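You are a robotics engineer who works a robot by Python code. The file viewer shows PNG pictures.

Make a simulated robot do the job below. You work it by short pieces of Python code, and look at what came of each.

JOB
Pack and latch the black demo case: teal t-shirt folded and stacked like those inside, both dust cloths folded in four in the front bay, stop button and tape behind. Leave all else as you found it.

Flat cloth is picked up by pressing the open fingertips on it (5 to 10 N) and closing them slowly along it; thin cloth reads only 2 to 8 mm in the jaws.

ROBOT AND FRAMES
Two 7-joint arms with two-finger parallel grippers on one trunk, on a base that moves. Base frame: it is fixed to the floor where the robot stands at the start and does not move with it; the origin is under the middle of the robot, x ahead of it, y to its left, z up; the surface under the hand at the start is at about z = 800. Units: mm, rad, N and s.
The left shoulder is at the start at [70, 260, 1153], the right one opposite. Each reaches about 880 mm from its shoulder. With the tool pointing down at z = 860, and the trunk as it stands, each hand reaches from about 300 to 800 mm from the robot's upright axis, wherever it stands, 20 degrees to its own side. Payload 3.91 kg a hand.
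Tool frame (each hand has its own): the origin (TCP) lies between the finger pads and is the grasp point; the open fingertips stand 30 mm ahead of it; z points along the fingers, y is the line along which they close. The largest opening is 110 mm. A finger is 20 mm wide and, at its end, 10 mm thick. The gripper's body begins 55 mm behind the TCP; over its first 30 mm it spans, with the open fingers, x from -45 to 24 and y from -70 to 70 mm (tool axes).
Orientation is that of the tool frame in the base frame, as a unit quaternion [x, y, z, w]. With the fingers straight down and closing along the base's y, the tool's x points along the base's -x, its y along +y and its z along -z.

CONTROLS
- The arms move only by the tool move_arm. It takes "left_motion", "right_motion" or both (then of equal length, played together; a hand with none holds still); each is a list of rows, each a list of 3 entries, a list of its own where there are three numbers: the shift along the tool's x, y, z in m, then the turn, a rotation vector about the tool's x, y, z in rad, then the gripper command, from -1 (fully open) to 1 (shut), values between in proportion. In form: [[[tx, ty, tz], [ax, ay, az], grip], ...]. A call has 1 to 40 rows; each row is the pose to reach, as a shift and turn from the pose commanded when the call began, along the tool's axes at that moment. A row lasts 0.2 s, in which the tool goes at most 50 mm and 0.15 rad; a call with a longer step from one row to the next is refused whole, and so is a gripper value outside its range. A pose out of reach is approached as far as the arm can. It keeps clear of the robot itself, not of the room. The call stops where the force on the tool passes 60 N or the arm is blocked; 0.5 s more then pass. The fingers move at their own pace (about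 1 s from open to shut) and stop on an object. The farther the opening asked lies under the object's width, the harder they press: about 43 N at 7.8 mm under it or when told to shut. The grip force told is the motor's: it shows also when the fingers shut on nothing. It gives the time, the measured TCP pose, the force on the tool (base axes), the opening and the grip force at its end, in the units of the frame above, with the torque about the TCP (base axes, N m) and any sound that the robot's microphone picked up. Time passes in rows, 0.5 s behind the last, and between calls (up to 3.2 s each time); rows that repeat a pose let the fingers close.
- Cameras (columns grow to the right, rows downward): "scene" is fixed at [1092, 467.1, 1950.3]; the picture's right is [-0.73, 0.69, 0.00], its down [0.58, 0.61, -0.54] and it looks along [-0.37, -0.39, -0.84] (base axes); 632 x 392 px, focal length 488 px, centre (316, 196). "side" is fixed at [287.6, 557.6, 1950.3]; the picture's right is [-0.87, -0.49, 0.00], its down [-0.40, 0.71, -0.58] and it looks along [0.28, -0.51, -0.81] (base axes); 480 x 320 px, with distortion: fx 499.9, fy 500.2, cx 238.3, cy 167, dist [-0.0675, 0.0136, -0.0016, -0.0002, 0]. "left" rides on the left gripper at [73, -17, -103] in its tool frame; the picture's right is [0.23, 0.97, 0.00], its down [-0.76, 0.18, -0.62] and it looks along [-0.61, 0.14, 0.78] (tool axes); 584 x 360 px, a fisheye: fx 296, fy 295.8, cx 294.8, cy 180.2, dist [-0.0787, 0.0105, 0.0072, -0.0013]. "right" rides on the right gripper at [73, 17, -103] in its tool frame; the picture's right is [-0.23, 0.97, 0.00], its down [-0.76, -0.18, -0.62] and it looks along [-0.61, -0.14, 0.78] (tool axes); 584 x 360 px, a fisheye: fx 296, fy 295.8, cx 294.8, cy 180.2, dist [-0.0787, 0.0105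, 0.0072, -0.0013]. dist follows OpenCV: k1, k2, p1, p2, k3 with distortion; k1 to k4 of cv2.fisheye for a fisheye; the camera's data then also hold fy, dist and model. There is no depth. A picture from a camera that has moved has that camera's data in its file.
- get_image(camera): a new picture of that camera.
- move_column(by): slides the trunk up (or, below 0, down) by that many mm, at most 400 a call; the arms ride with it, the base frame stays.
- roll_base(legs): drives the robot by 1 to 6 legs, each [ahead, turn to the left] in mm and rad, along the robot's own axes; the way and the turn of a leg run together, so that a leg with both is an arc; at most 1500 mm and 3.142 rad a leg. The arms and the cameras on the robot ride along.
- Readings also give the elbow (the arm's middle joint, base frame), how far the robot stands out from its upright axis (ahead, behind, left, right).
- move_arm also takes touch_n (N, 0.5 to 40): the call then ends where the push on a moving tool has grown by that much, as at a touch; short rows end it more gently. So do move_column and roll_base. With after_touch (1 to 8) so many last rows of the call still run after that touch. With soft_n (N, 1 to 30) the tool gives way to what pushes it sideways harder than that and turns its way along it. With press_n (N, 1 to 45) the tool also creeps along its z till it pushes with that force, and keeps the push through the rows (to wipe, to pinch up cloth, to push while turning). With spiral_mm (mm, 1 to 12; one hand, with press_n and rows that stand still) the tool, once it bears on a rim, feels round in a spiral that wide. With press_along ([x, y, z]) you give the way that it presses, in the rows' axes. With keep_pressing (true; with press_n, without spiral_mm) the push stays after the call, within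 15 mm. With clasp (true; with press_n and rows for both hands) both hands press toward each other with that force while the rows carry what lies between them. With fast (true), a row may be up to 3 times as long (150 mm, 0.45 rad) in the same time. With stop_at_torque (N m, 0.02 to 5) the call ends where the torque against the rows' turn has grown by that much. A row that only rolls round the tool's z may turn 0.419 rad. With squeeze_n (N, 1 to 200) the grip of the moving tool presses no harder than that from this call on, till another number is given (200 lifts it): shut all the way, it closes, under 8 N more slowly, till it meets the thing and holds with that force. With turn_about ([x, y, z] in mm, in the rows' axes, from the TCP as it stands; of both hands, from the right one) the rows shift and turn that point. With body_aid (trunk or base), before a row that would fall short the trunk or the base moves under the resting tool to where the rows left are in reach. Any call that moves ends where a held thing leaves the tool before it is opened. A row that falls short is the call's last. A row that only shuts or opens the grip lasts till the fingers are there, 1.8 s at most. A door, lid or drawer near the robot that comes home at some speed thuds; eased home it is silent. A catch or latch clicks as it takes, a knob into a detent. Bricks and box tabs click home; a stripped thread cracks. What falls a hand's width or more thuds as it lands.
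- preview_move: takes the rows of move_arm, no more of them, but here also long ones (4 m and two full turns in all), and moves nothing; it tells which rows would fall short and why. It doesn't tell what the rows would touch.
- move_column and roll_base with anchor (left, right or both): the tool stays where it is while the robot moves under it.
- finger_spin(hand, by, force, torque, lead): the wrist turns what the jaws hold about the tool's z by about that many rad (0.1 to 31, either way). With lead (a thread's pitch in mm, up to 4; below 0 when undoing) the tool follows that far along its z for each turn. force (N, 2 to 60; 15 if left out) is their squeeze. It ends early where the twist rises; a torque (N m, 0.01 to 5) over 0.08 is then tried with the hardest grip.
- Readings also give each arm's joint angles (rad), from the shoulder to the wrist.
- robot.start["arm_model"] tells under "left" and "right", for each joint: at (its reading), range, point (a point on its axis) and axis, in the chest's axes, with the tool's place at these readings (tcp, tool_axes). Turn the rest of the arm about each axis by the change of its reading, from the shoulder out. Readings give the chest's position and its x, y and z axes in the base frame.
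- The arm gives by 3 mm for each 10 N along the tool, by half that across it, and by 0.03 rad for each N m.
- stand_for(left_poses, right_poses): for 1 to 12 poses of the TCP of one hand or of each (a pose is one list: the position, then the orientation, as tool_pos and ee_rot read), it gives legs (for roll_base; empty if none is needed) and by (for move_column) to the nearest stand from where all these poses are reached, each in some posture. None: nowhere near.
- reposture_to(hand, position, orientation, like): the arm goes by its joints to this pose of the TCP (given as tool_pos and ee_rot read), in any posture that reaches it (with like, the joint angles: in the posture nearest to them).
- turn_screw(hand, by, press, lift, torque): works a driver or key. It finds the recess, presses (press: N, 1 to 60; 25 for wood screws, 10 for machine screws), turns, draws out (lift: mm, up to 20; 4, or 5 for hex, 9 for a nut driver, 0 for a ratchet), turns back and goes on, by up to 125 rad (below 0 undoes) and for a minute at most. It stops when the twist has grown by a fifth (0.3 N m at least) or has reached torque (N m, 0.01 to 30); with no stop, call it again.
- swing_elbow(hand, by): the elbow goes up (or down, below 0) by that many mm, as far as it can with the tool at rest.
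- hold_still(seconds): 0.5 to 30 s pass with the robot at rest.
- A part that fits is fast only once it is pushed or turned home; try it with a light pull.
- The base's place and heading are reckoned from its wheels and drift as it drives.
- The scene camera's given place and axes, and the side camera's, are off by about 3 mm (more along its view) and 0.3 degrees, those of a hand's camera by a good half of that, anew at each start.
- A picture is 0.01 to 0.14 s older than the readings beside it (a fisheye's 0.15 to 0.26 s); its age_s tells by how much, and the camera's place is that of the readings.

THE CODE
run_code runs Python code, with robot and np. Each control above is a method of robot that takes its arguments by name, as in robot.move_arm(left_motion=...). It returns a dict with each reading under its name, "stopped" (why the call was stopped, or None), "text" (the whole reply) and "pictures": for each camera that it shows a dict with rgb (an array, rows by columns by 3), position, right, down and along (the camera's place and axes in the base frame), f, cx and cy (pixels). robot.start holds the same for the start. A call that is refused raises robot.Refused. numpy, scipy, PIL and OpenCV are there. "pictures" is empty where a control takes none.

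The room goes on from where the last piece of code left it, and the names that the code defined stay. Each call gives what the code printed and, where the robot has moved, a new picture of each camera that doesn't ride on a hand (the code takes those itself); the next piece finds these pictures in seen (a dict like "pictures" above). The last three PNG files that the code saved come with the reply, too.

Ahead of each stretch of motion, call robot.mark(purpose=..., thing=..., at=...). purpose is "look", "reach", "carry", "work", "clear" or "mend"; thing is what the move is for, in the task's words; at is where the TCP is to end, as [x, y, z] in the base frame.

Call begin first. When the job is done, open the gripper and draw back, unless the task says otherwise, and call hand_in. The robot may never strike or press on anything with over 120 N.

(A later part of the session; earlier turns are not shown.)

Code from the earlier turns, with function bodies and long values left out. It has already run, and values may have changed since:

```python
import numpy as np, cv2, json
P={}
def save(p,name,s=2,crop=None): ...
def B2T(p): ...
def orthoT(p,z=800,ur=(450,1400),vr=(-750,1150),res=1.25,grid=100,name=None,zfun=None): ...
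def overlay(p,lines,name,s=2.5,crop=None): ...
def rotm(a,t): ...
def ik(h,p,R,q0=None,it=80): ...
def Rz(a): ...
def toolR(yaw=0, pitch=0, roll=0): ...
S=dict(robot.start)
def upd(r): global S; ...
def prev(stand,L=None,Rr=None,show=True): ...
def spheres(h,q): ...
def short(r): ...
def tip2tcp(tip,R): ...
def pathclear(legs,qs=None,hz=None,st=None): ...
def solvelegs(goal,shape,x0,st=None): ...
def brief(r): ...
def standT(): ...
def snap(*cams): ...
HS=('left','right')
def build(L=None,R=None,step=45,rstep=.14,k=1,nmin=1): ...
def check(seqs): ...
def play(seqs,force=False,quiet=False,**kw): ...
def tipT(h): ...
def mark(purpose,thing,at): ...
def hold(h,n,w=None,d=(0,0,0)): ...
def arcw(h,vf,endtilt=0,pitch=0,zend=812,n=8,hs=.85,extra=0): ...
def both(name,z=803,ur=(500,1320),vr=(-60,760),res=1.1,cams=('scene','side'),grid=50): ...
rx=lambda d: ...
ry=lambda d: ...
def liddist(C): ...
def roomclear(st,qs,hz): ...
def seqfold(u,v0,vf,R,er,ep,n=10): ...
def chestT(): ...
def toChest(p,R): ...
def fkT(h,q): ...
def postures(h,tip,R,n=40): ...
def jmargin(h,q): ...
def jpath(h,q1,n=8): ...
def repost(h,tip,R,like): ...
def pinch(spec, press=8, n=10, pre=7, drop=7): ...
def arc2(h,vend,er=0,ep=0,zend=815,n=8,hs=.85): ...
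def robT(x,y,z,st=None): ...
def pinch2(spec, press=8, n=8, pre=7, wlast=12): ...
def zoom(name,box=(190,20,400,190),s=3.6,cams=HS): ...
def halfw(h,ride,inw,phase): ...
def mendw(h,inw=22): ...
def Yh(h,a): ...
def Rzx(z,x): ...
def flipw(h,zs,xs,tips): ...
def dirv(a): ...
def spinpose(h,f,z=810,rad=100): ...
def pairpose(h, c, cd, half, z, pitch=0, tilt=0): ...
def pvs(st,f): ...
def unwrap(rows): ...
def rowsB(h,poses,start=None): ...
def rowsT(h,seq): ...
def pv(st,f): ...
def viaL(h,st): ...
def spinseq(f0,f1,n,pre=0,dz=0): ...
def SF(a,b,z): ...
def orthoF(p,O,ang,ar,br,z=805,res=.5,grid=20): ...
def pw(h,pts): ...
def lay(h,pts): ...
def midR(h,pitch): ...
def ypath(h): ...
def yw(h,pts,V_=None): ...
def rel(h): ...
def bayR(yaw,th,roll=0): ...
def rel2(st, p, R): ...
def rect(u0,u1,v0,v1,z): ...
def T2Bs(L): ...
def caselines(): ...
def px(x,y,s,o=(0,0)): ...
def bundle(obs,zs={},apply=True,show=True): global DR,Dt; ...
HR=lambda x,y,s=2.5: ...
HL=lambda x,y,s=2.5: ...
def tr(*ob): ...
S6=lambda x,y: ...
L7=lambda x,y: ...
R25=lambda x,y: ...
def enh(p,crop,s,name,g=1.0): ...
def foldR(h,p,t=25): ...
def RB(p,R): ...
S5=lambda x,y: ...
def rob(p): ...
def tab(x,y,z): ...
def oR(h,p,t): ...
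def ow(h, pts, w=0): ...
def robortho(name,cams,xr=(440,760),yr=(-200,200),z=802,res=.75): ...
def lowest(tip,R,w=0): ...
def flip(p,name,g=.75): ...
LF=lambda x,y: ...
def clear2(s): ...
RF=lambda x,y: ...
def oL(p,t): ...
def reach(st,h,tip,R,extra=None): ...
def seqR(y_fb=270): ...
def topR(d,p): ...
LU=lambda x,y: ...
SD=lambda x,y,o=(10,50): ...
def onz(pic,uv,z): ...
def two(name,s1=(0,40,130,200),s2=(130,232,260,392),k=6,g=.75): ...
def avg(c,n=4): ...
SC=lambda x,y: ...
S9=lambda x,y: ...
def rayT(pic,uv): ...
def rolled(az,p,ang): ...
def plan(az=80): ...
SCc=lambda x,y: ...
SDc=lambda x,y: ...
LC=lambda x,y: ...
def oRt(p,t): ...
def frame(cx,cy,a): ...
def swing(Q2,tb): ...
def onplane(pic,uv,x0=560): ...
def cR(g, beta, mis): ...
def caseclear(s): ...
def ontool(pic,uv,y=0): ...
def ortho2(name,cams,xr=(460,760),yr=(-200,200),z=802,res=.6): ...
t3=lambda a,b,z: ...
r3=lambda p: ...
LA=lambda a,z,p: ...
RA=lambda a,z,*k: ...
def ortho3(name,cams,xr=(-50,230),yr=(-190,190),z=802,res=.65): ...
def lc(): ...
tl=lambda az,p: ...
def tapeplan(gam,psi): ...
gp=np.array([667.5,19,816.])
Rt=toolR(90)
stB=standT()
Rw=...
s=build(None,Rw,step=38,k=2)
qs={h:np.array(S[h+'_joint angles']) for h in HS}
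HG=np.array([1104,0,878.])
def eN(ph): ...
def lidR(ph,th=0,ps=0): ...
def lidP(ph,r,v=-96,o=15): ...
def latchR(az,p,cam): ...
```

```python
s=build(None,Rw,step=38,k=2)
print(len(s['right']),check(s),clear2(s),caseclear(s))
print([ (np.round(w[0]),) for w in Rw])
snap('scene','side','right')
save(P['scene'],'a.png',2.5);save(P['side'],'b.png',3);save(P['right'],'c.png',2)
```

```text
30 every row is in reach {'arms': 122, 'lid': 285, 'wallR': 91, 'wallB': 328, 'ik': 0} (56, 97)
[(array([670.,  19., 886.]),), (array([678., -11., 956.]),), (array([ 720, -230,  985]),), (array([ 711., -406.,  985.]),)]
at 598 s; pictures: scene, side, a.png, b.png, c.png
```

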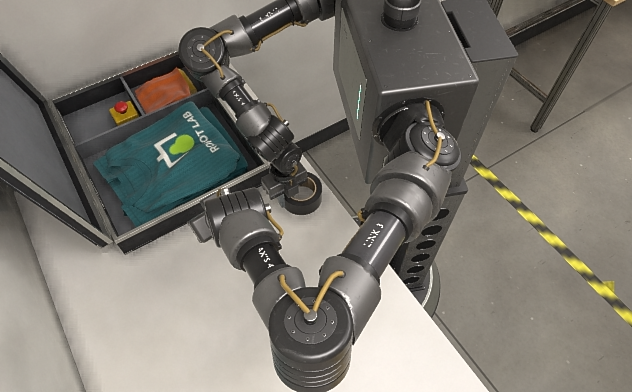

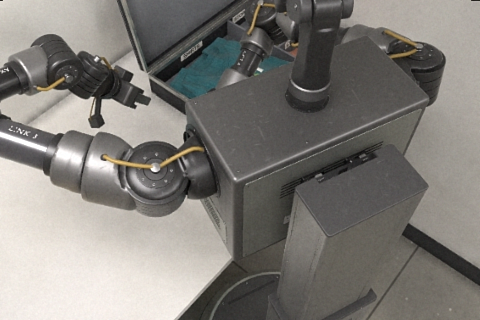

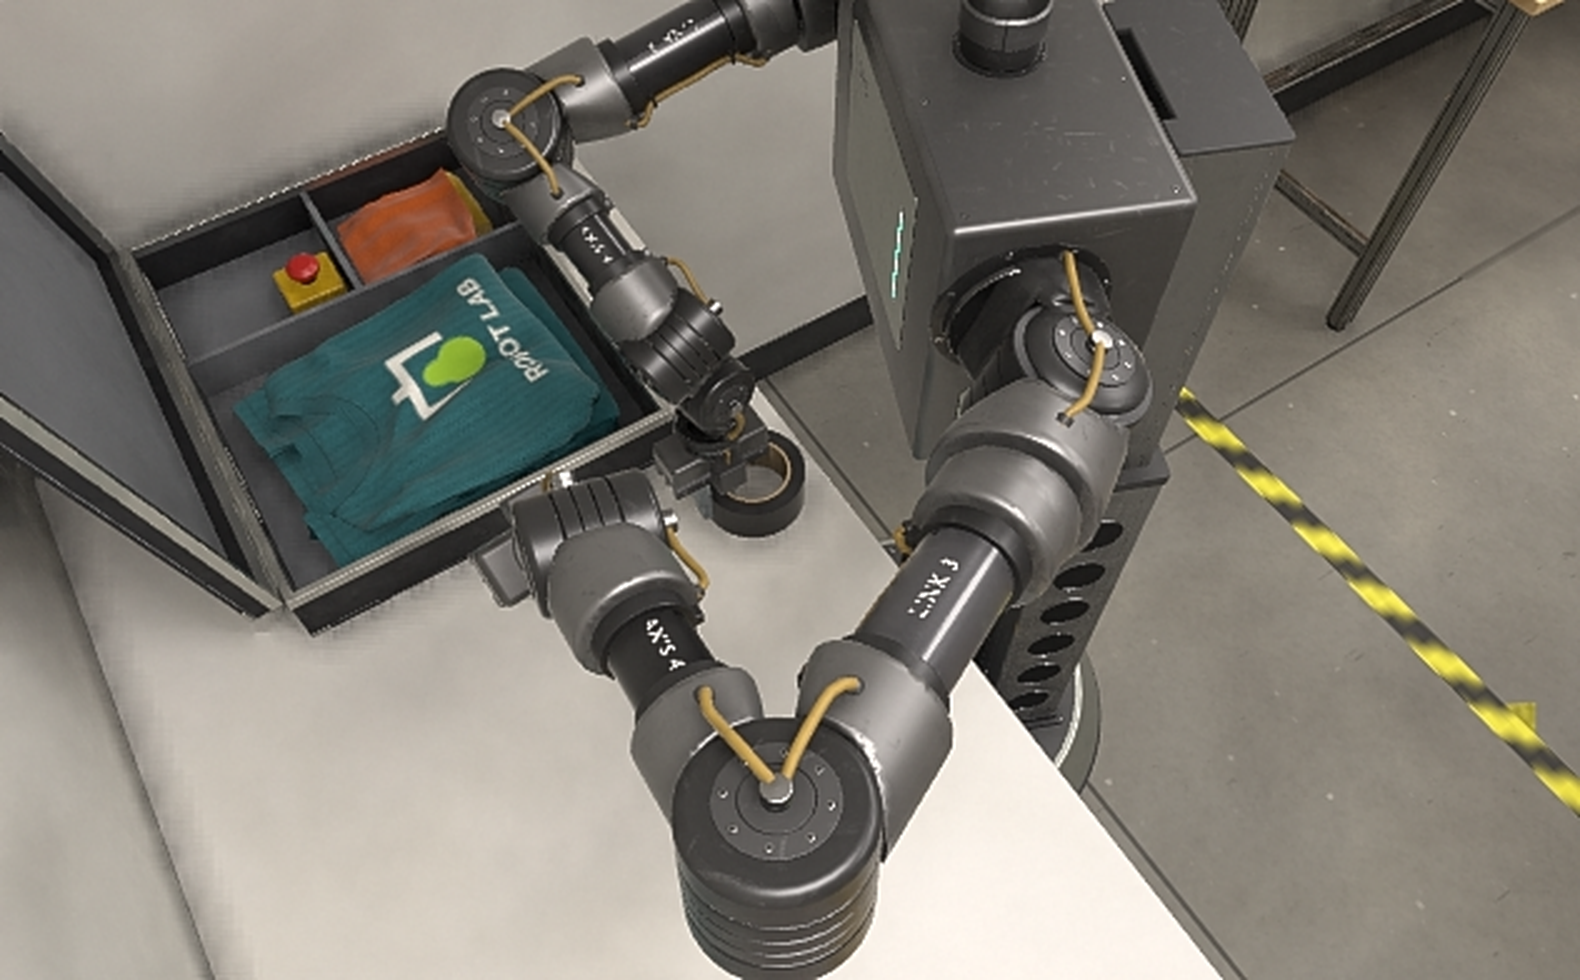

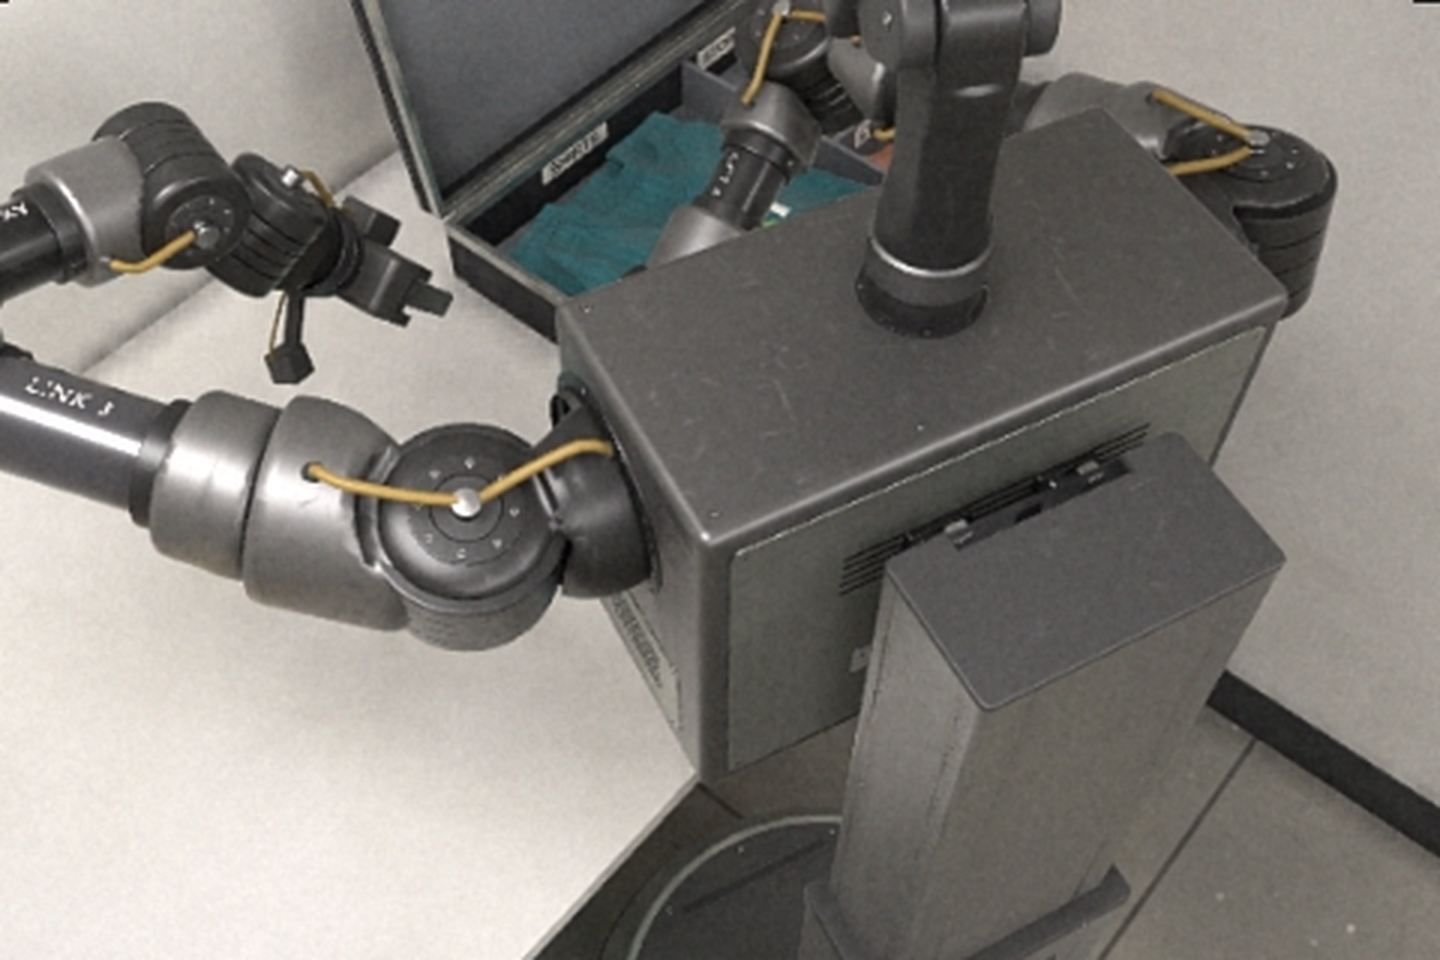

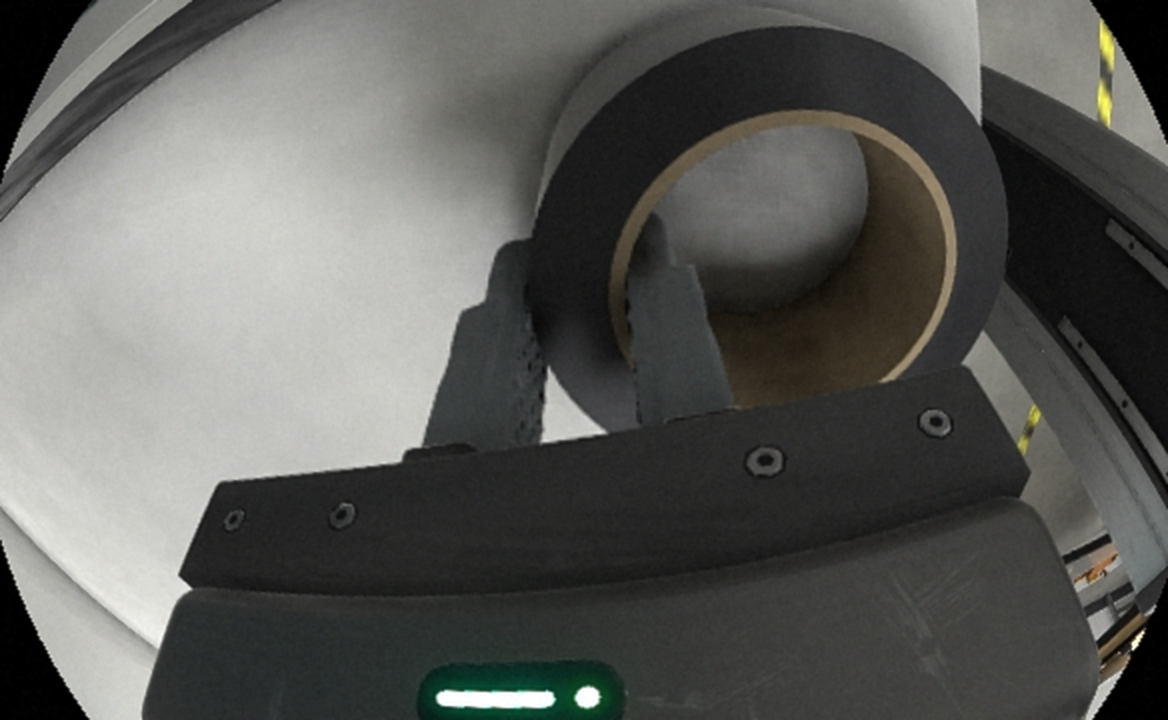

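```python
mark('carry','tape',tip2tcp(np.array([977,-560,823.]),toolR(265)))
r=play(s)
snap('right','left')
save(P['right'],'c.png',2);save(P['left'],'b.png',2)
```

```text
t=604.4 stopped=None
 left: T[ 890.7  124.8 1094.6] tip[ 892.3  107.3 1070.3] z[ 0.05 -0.59 -0.81] y[ 1.   0.1 -0. ] F[-0.4 -0.5 -0.3] w=35.1 g=0.0 q=[ 1.89  0.94 -1.93  2.34 -0.77 -0.12  1.85] elb[ 906.  493. 1356.]
 right: T[ 711.1 -405.6 1015.6] tip[ 711.3 -405.7  985.6] z[ 0.01 -0.   -1.  ] y[ 0.82 -0.58  0.01] F[-0.8  0.4 -2.5] w=20.5 g=43.2 q=[ 1.92  0.84 -2.16  1.89 -1.19  0.11 -1.92] elb[ 471. -487. 1365.]
 stand [ 401.1  123.8  -22.7 1288.4]
 right joints allow a turn about the tool's z of: [4.887, -1.047]
at 604 s; pictures: scene, side, c.png, b.png
```

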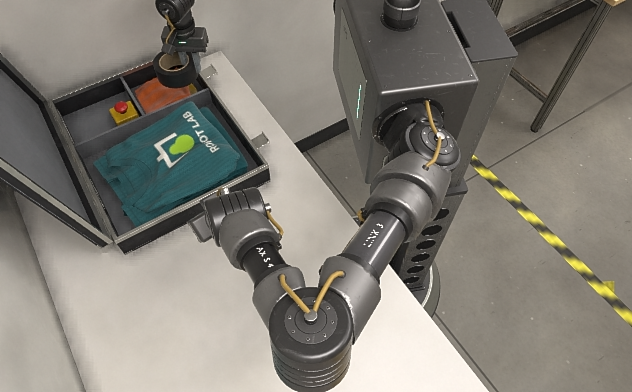

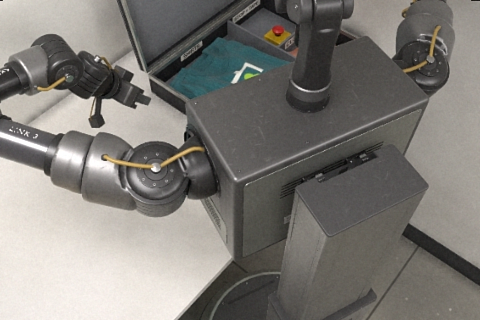

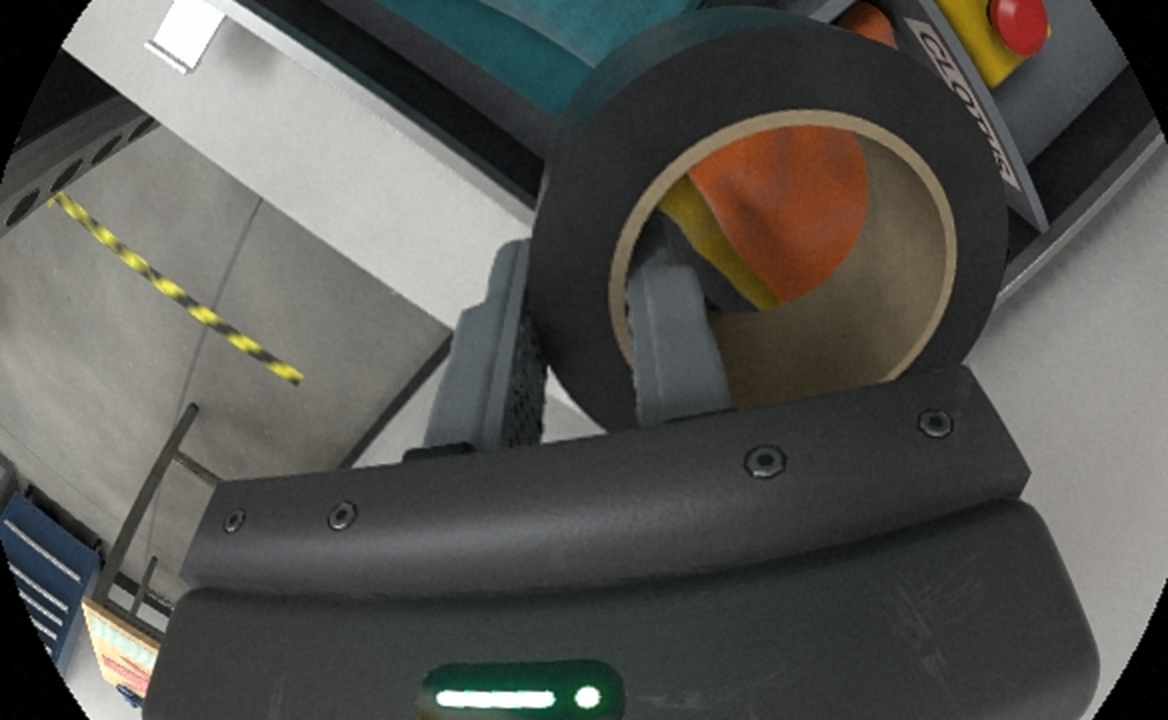

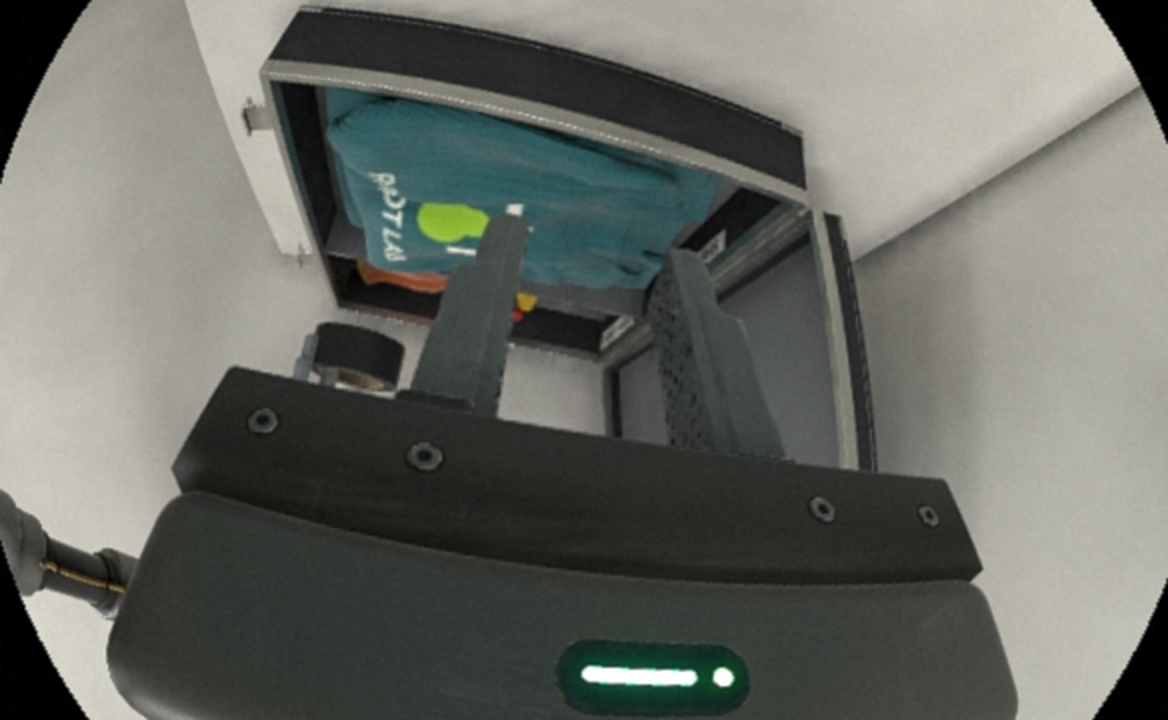

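```python
for legs in ([[92.5,0.0701],[0,0.2213]],[[92.4,-0.0947],[0,0.3512]]):
    print(legs,pathclear(legs))
print(S['stands out'],S['trunk travel left (down, up)'])
# single arc option
for g in [(488,92,-6),(490,105,-6),(490,103,-4)]:
    l=solvelegs(np.array(g,float),lambda x:[[x[0],x[1]]],np.array([90,.3]));print(g,l,pathclear(l))
for st in [(488,92,-6,0),(491,101,-6,0),(491,102,-4,0)]:
    pts=[((800,-440,985),toolR(250)),((930,-540,960),toolR(265)),((977,-560,920),toolR(265)),((977,-560,823),toolR(265))]
    r=prev(st,None,[(tip2tcp(np.array(p,float),R),R) for p,R in pts],show=True)
```

```text
[[92.5, 0.0701], [0, 0.2213]] (array([487.6,  91.2,  -6. ]), {'wallR': 66, 'wallB': 246, 'lid': 124, 'col': 83, 'legs': 391})
[[92.4, -0.0947], [0, 0.3512]] (array([484.5,  84.2,  -8. ]), {'wallR': 44, 'wallB': 213, 'lid': 142, 'col': 68, 'legs': 385})
[550.0, 280.0, 620.0, 610.0] [-799.0, 141.0]
(488, 92, -6) [[92.4, 0.2901]] (array([490.3, 101. ,  -6.1]), {'wallR': 90, 'wallB': 273, 'lid': 122, 'col': 104, 'legs': 400})
(490, 105, -6) [[91.1, 0.2919]] (array([489.1, 101.4,  -6. ]), {'wallR': 90, 'wallB': 275, 'lid': 122, 'col': 106, 'legs': 401})
(490, 103, -4) [[91.7, 0.3263]] (array([489.9, 102.8,  -4. ]), {'wallR': 90, 'wallB': 266, 'lid': 107, 'col': 108, 'legs': 402})
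every row is in reach
every row is in reach
every row is in reach
at 604 s; pictures: scene, side
```

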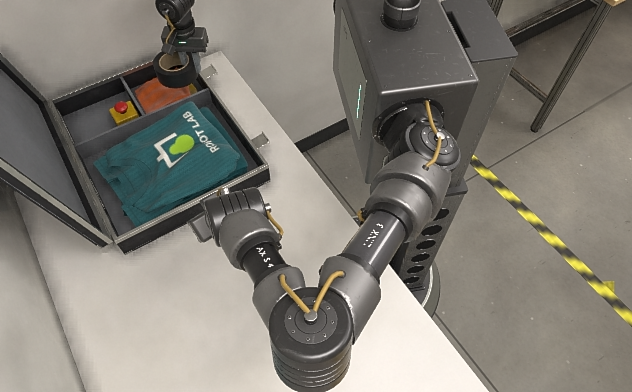

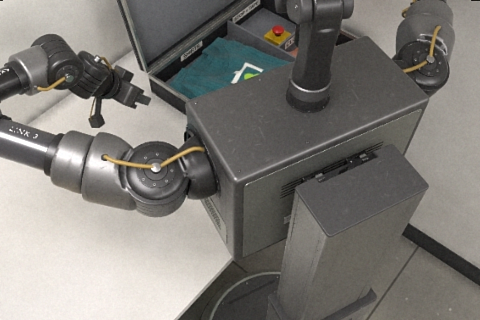

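```python
for st in [(485,106,-6,0),(480,110,-6,0),(475,115,-6,0),(485,106,-7.5,0),(485,106,-4.5,0)]:
    pts=[((800,-440,985),toolR(250)),((930,-540,960),toolR(265)),((977,-560,920),toolR(265)),((977,-560,870),toolR(265)),((977,-560,823),toolR(265))]
    print(st,end=' ');r=prev(st,None,[(tip2tcp(np.array(p,float),R),R) for p,R in pts],show=True)
```

```text
(485, 106, -6, 0) every row is in reach
(480, 110, -6, 0) every row is in reach
(475, 115, -6, 0) every row is in reach
(485, 106, -7.5, 0) every row is in reach
(485, 106, -4.5, 0) every row is in reach
at 604 s; pictures: scene, side
```

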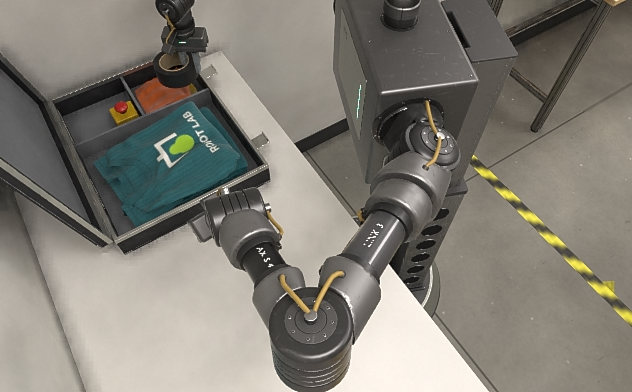

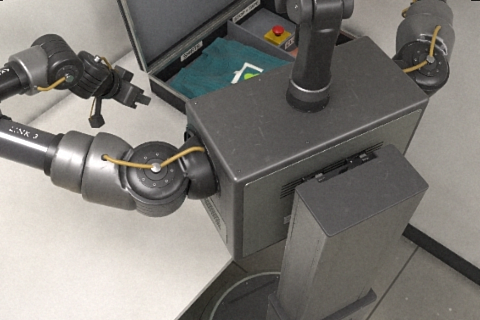

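```python
r=upd(robot.roll_base(legs=[[88,0.29]]));brief(r)
snap('right','left')
overlay(P['right'],caselines(),'a.png',2.5);overlay(P['left'],caselines(),'b.png',2.5)
```

```text
t=606.2 stopped=None
 left: T[ 955.8  241.7 1093.2] tip[ 962.3  225.3 1068.9] z[ 0.22 -0.55 -0.81] y[ 0.93  0.37 -0.  ] F[-0.1 -0.4 -0.4] w=35.1 g=0.1 q=[ 1.89  0.94 -1.93  2.34 -0.77 -0.12  1.85] elb[ 865.  597. 1355.]
 right: T[ 932.6 -317.4 1015.9] tip[ 932.6 -317.5  985.9] z[ 0. -0. -1.] y[ 0.95 -0.31  0.  ] F[-0.4  0.1 -2.7] w=20.5 g=42.6 q=[ 1.92  0.84 -2.16  1.89 -1.19  0.11 -1.92] elb[ 725. -465. 1365.]
 stand [ 486.7  103.4   -6.3 1288.3]
at 606 s; pictures: scene, side, a.png, b.png
```

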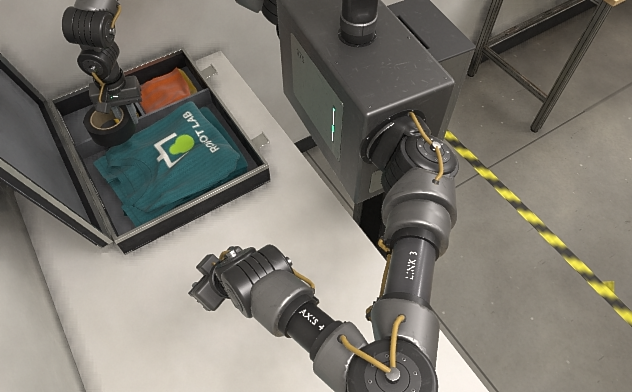

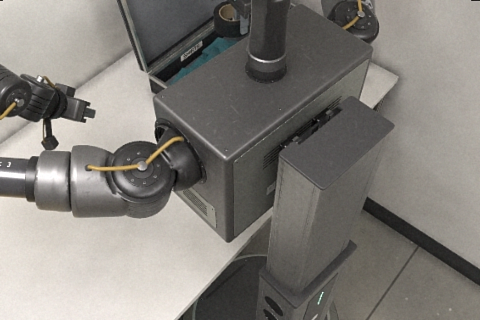

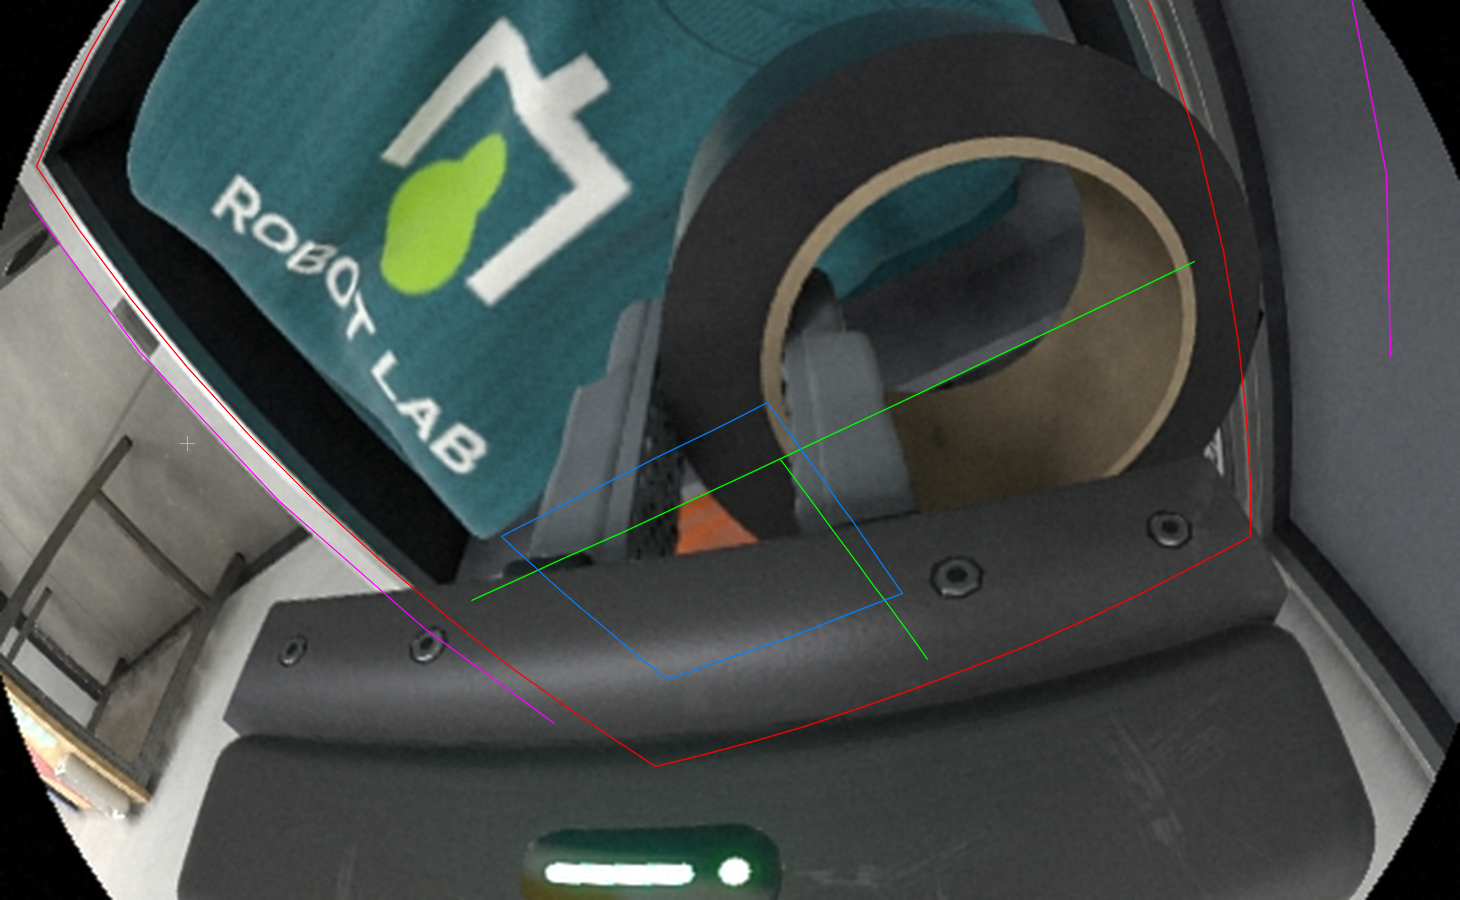

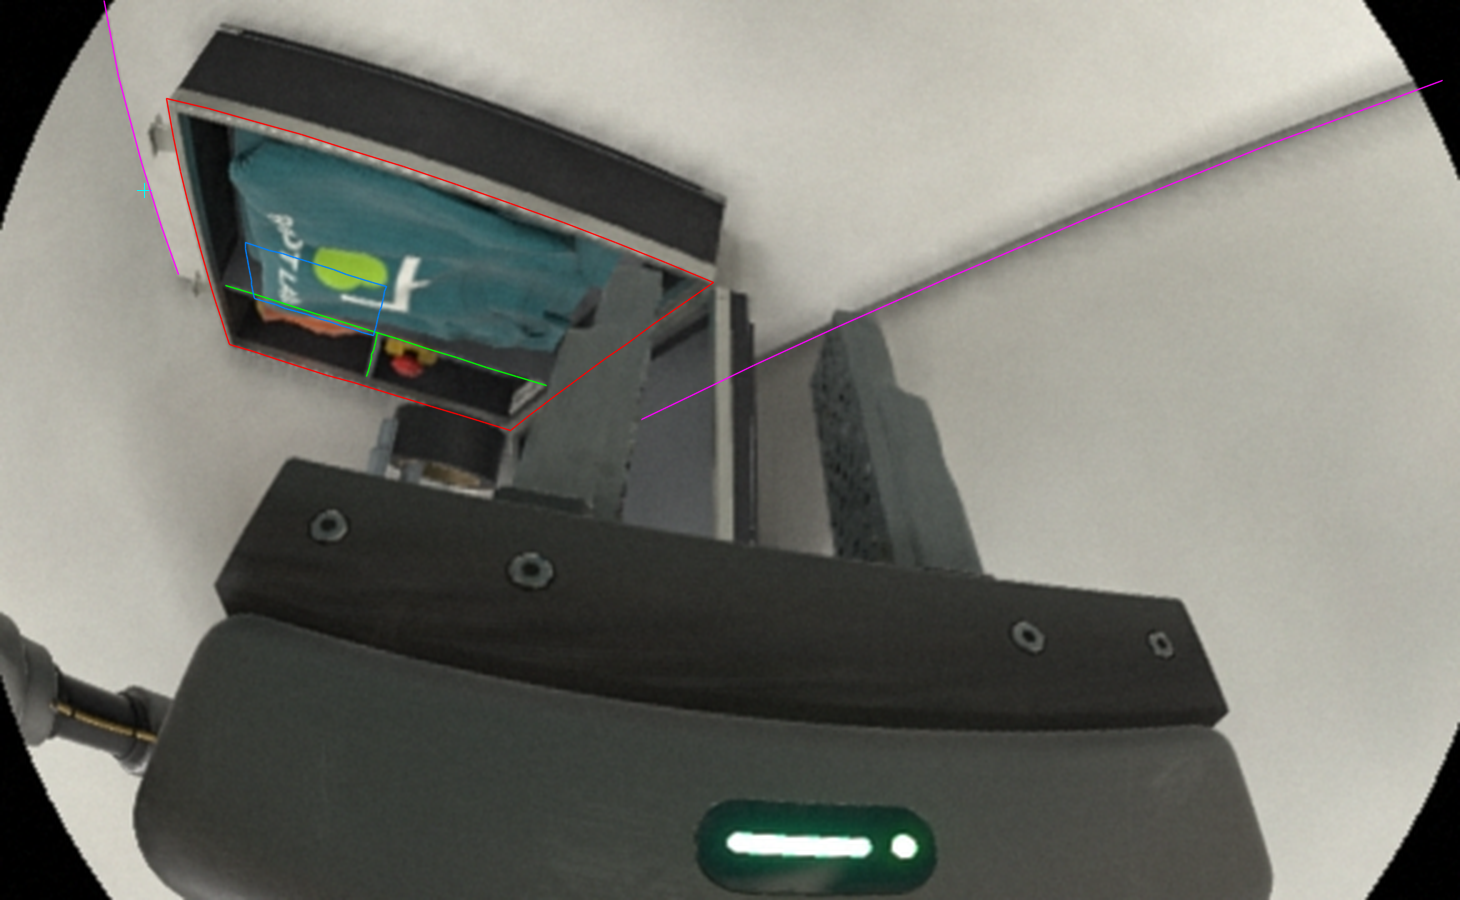

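```python
Rw=[((950,-470,975),toolR(260),0),((972,-552,950),toolR(265),0),((975,-558,915),toolR(265),0)]
s=build(None,Rw,step=36,k=2)
print(len(s['right']),check(s),clear2(s),caseclear(s))
r=robot.preview_move(right_motion=rowsT('right',s['right']));print({k:v for k,v in r.items() if k!='pictures'})
q=np.array(S['right_joint angles'])
for p,R,w in s['right']+[(np.array([977,-560,823.]),toolR(265),0)]:
    q,e=ik('right',*toChest(p,R),q);C,rr=spheres('right',q);st=standT();C=C@Rz(np.radians(st[2])).T+[st[0],st[1],st[3]]
    i=np.argmin(C[:,1]-rr);print(p.round(),q.round(2),i,(C[i,1]-rr[i]+657).round(),C[i].round())
```

```text
11 every row is in reach {'arms': 452, 'lid': 69, 'wallR': 34, 'wallB': 241, 'ik': 0} (31, 185)
{'stopped': None, 'text': 'every row is in reach', 'every row is in reach': ''}
[ 933. -328. 1016.] [ 1.92  0.85 -2.17  1.87 -1.19  0.12 -1.97] 4 130.0 [ 749. -469. 1337.]
[ 934. -349. 1015.] [ 1.93  0.88 -2.19  1.83 -1.19  0.13 -2.06] 4 124.0 [ 740. -475. 1335.]
[ 937. -380. 1014.] [ 1.94  0.92 -2.21  1.75 -1.19  0.15 -2.2 ] 4 116.0 [ 729. -483. 1333.]
[ 941. -411. 1011.] [ 1.94  0.94 -2.24  1.66 -1.19  0.18 -2.33] 4 111.0 [ 721. -488. 1331.]
[ 945. -441. 1008.] [ 1.94  0.95 -2.27  1.56 -1.17  0.21 -2.46] 4 108.0 [ 717. -491. 1328.]
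[ 950. -471. 1005.] [ 1.92  0.95 -2.3   1.45 -1.16  0.25 -2.6 ] 4 108.0 [ 717. -491. 1325.]
[ 958. -504. 1000.] [ 1.9   0.93 -2.33  1.3  -1.14  0.32 -2.74] 10 98.0 [ 991. -519. 1080.]
[ 967. -537.  991.] [ 1.85  0.89 -2.37  1.12 -1.1   0.4  -2.88] 10 67.0 [1001. -550. 1071.]
[ 973. -553.  977.] [ 1.79  0.85 -2.4   1.   -1.06  0.47 -2.95] 10 51.0 [1007. -566. 1058.]
[ 974. -557.  957.] [ 1.73  0.83 -2.4   0.95 -1.02  0.48 -2.96] 10 47.0 [1009. -570. 1038.]
[ 975. -558.  945.] [ 1.7   0.83 -2.4   0.93 -1.    0.49 -2.95] 10 46.0 [1009. -571. 1025.]
[ 977. -560.  823.] [ 1.34  0.68 -2.39  0.57 -0.75  0.63 -2.91] 10 44.0 [1012. -573.  903.]
at 606 s; pictures: scene, side
```

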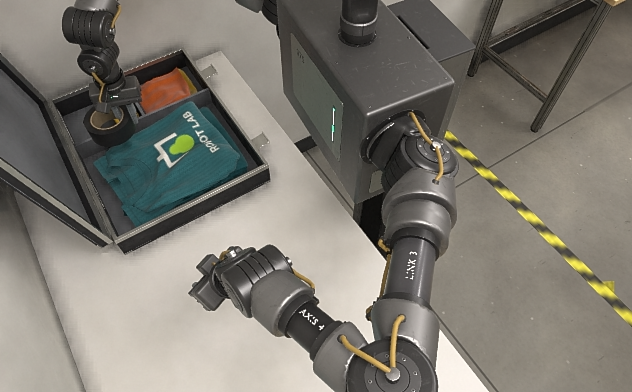

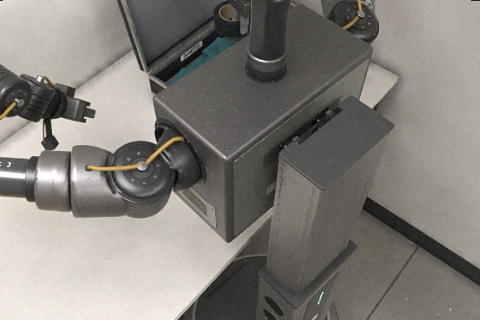

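```python
Rw=[((950,-470,975),toolR(257),0),((972,-550,950),toolR(262),0),((976,-557,908),toolR(262),0)]
s=build(None,Rw,step=34,k=2)
r=play(s)
snap('right','left')
th=np.linspace(0,2*np.pi,60)
def ring(c,r,z):return np.c_[c[0]+r*np.cos(th),c[1]+r*np.sin(th),np.full(60,z)]
overlay(P['right'],caselines(),'a.png',2.5);overlay(P['left'],caselines(),'b.png',2.5)
print(caselines()[0] if False else '')
save(P['scene'],'c.png',6,(30,30,230,170))
```

```text
t=609.1 stopped=None
 left: T[ 954.6  241.1 1094.1] tip[ 961.1  224.7 1069.8] z[ 0.22 -0.55 -0.81] y[ 0.93  0.37 -0.  ] F[-0.5 -0.6 -0.1] w=35.1 g=0.1 q=[ 1.89  0.94 -1.93  2.34 -0.77 -0.12  1.85] elb[ 865.  597. 1355.]
 right: T[ 974.7 -557.6  938.2] tip[ 974.7 -557.6  908.2] z[ 0.  0. -1.] y[ 0.99 -0.14  0.  ] F[-0.3  0.  -2.6] w=20.5 g=43.5 q=[ 1.67  0.83 -2.35  0.91 -1.01  0.47 -2.92] elb[ 736. -467. 1293.]
 stand [ 485.3  102.4   -6.3 1288.4]
 right joints allow a turn about the tool's z of: [6.283, -0.175]
at 609 s; pictures: scene, side, a.png, b.png, c.png
```

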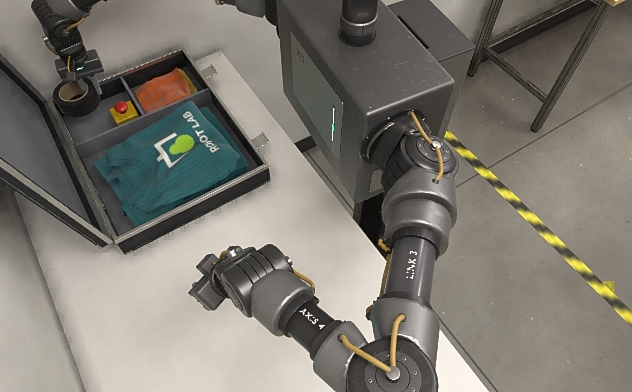

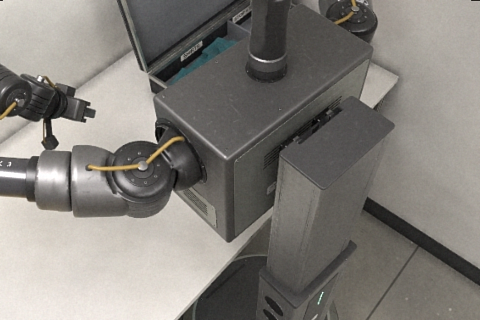

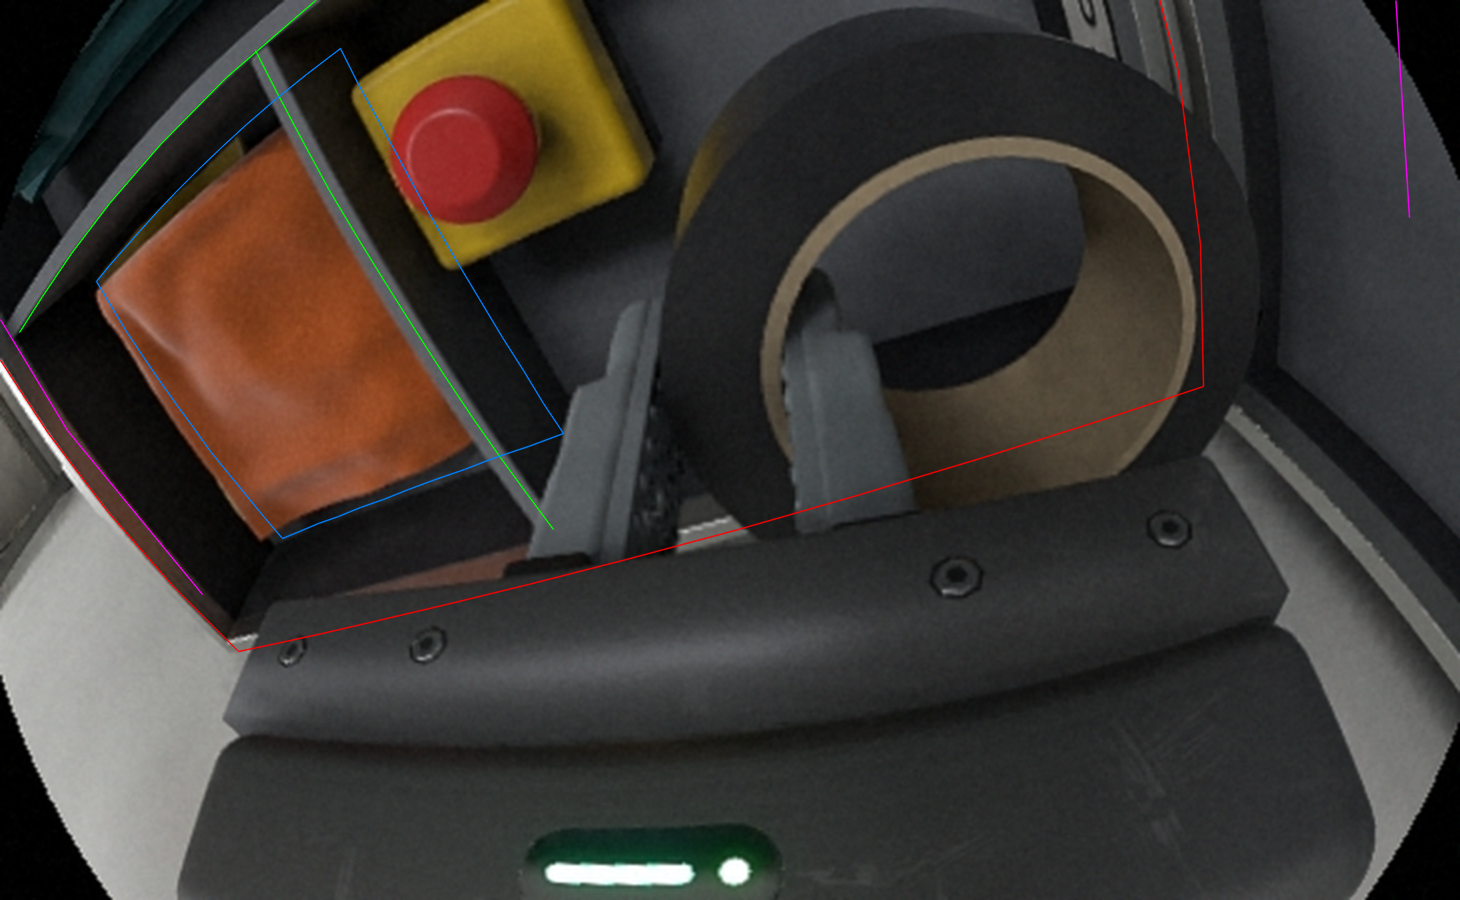

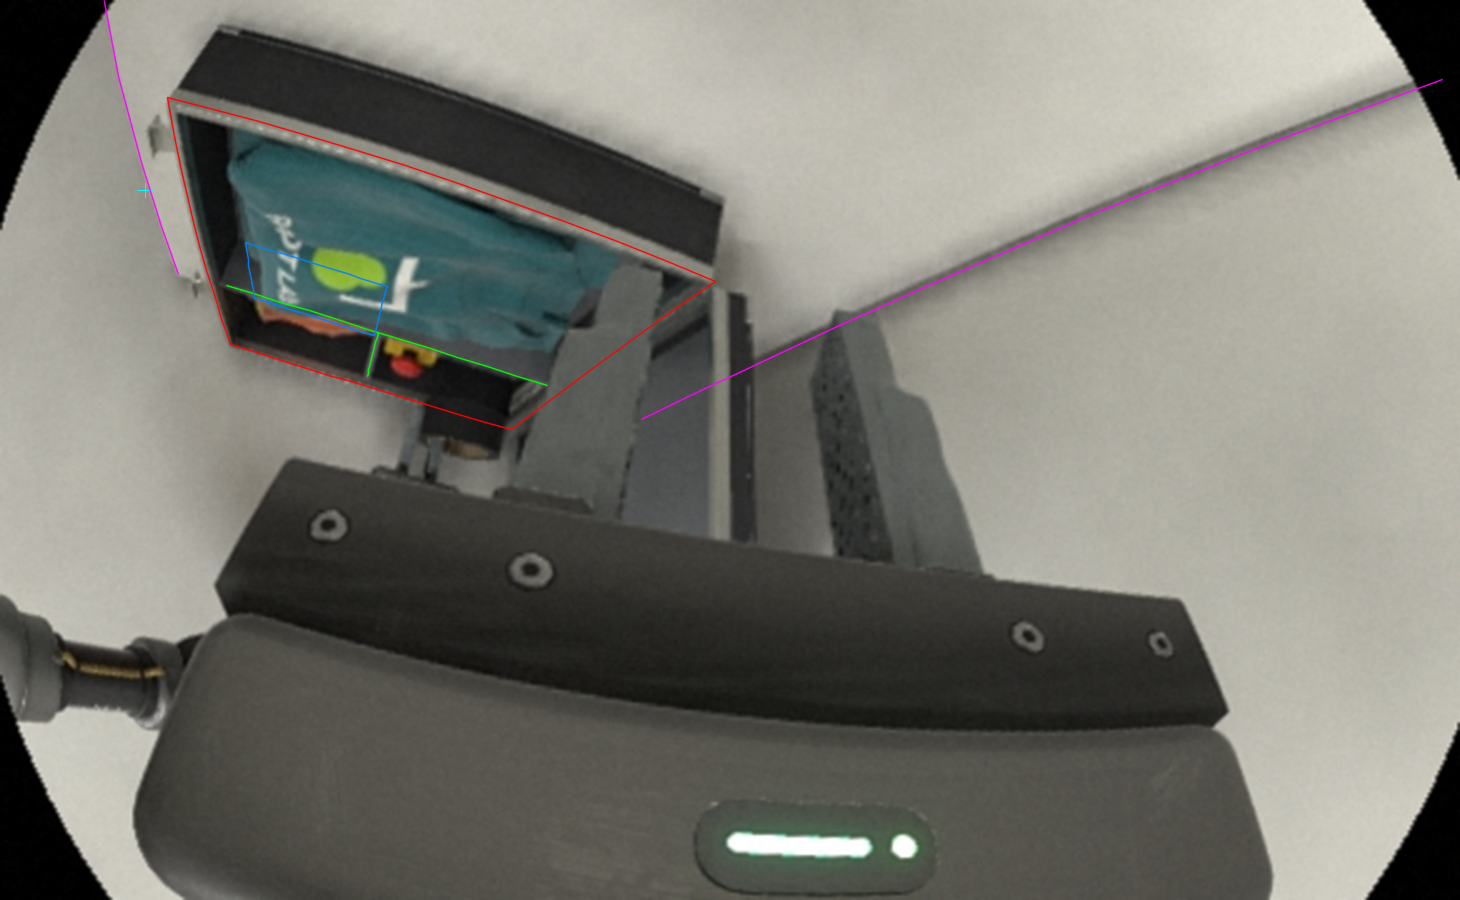

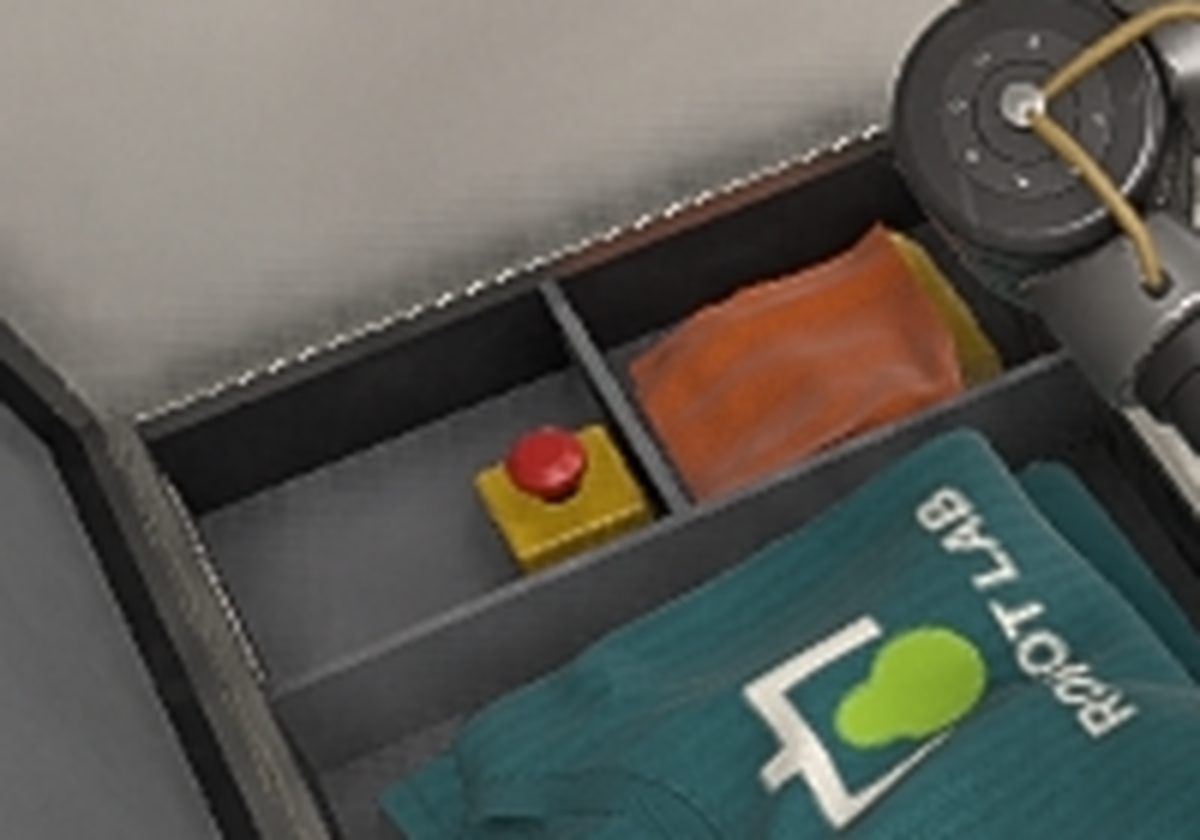

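```python
p=P['right']
f=lambda x,y,z:B2T(onz(p,(x+.5)/2.5-.5,(y+.5)/2.5-.5,z)).round(1)
for n,(x,y,z) in dict(rw1=(875,342,806),rw2=(1070,290,806),xd1=(492,262,806),xd2=(563,378,806),rear1=(1037,2,806),rear2=(1046,35,806),btn=(661,150,806),btnTop=(645,185,850),btnTop2=(455,268,850),junc=(258,50,868),rim=(700,528,879)).items():print(n,f(x,y,z))
# tape top ring: inner edge points
tp=tipT('right');zt=tp[2]+32
pts=np.array([f(x,y,zt) for x,y in [(662,350),(700,190),(820,75),(985,32),(1150,85),(1240,190),(1260,310),(1225,425)]])
def cfit(pts):
    A=np.c_[2*pts[:,:2],np.ones(len(pts))];c=np.linalg.lstsq(A,(pts[:,:2]**2).sum(1),rcond=None)[0];return c[:2].round(1),np.sqrt(c[2]+c[:2]@c[:2]).round(1)
print(tp,cfit(pts))
orthoT(p,z=806,ur=(860,1120),vr=(-660,-420),res=.25,grid=20,name='a.png')
```

```text
rw1 [1000.4 -633.1  806. ]
rw2 [1080.4 -635.8  806. ]
xd1 [ 883.3 -549.5  806. ]
xd2 [ 884.2 -604.6  806. ]
rear1 [1092.7 -524.3  806. ]
rear2 [1092.4 -536.5  806. ]
btn [ 956.4 -537.1  806. ]
btnTop [ 957.  -535.6  850. ]
btnTop2 [ 893.8 -534.5  850. ]
junc [ 882.1 -441.2  868. ]
rim [ 933.4 -632.7  879. ]
[ 974.74362106 -557.55567679  908.2       ] (array([1020.8, -563.1]), np.float64(57.5))
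at 609 s; pictures: a.png
```

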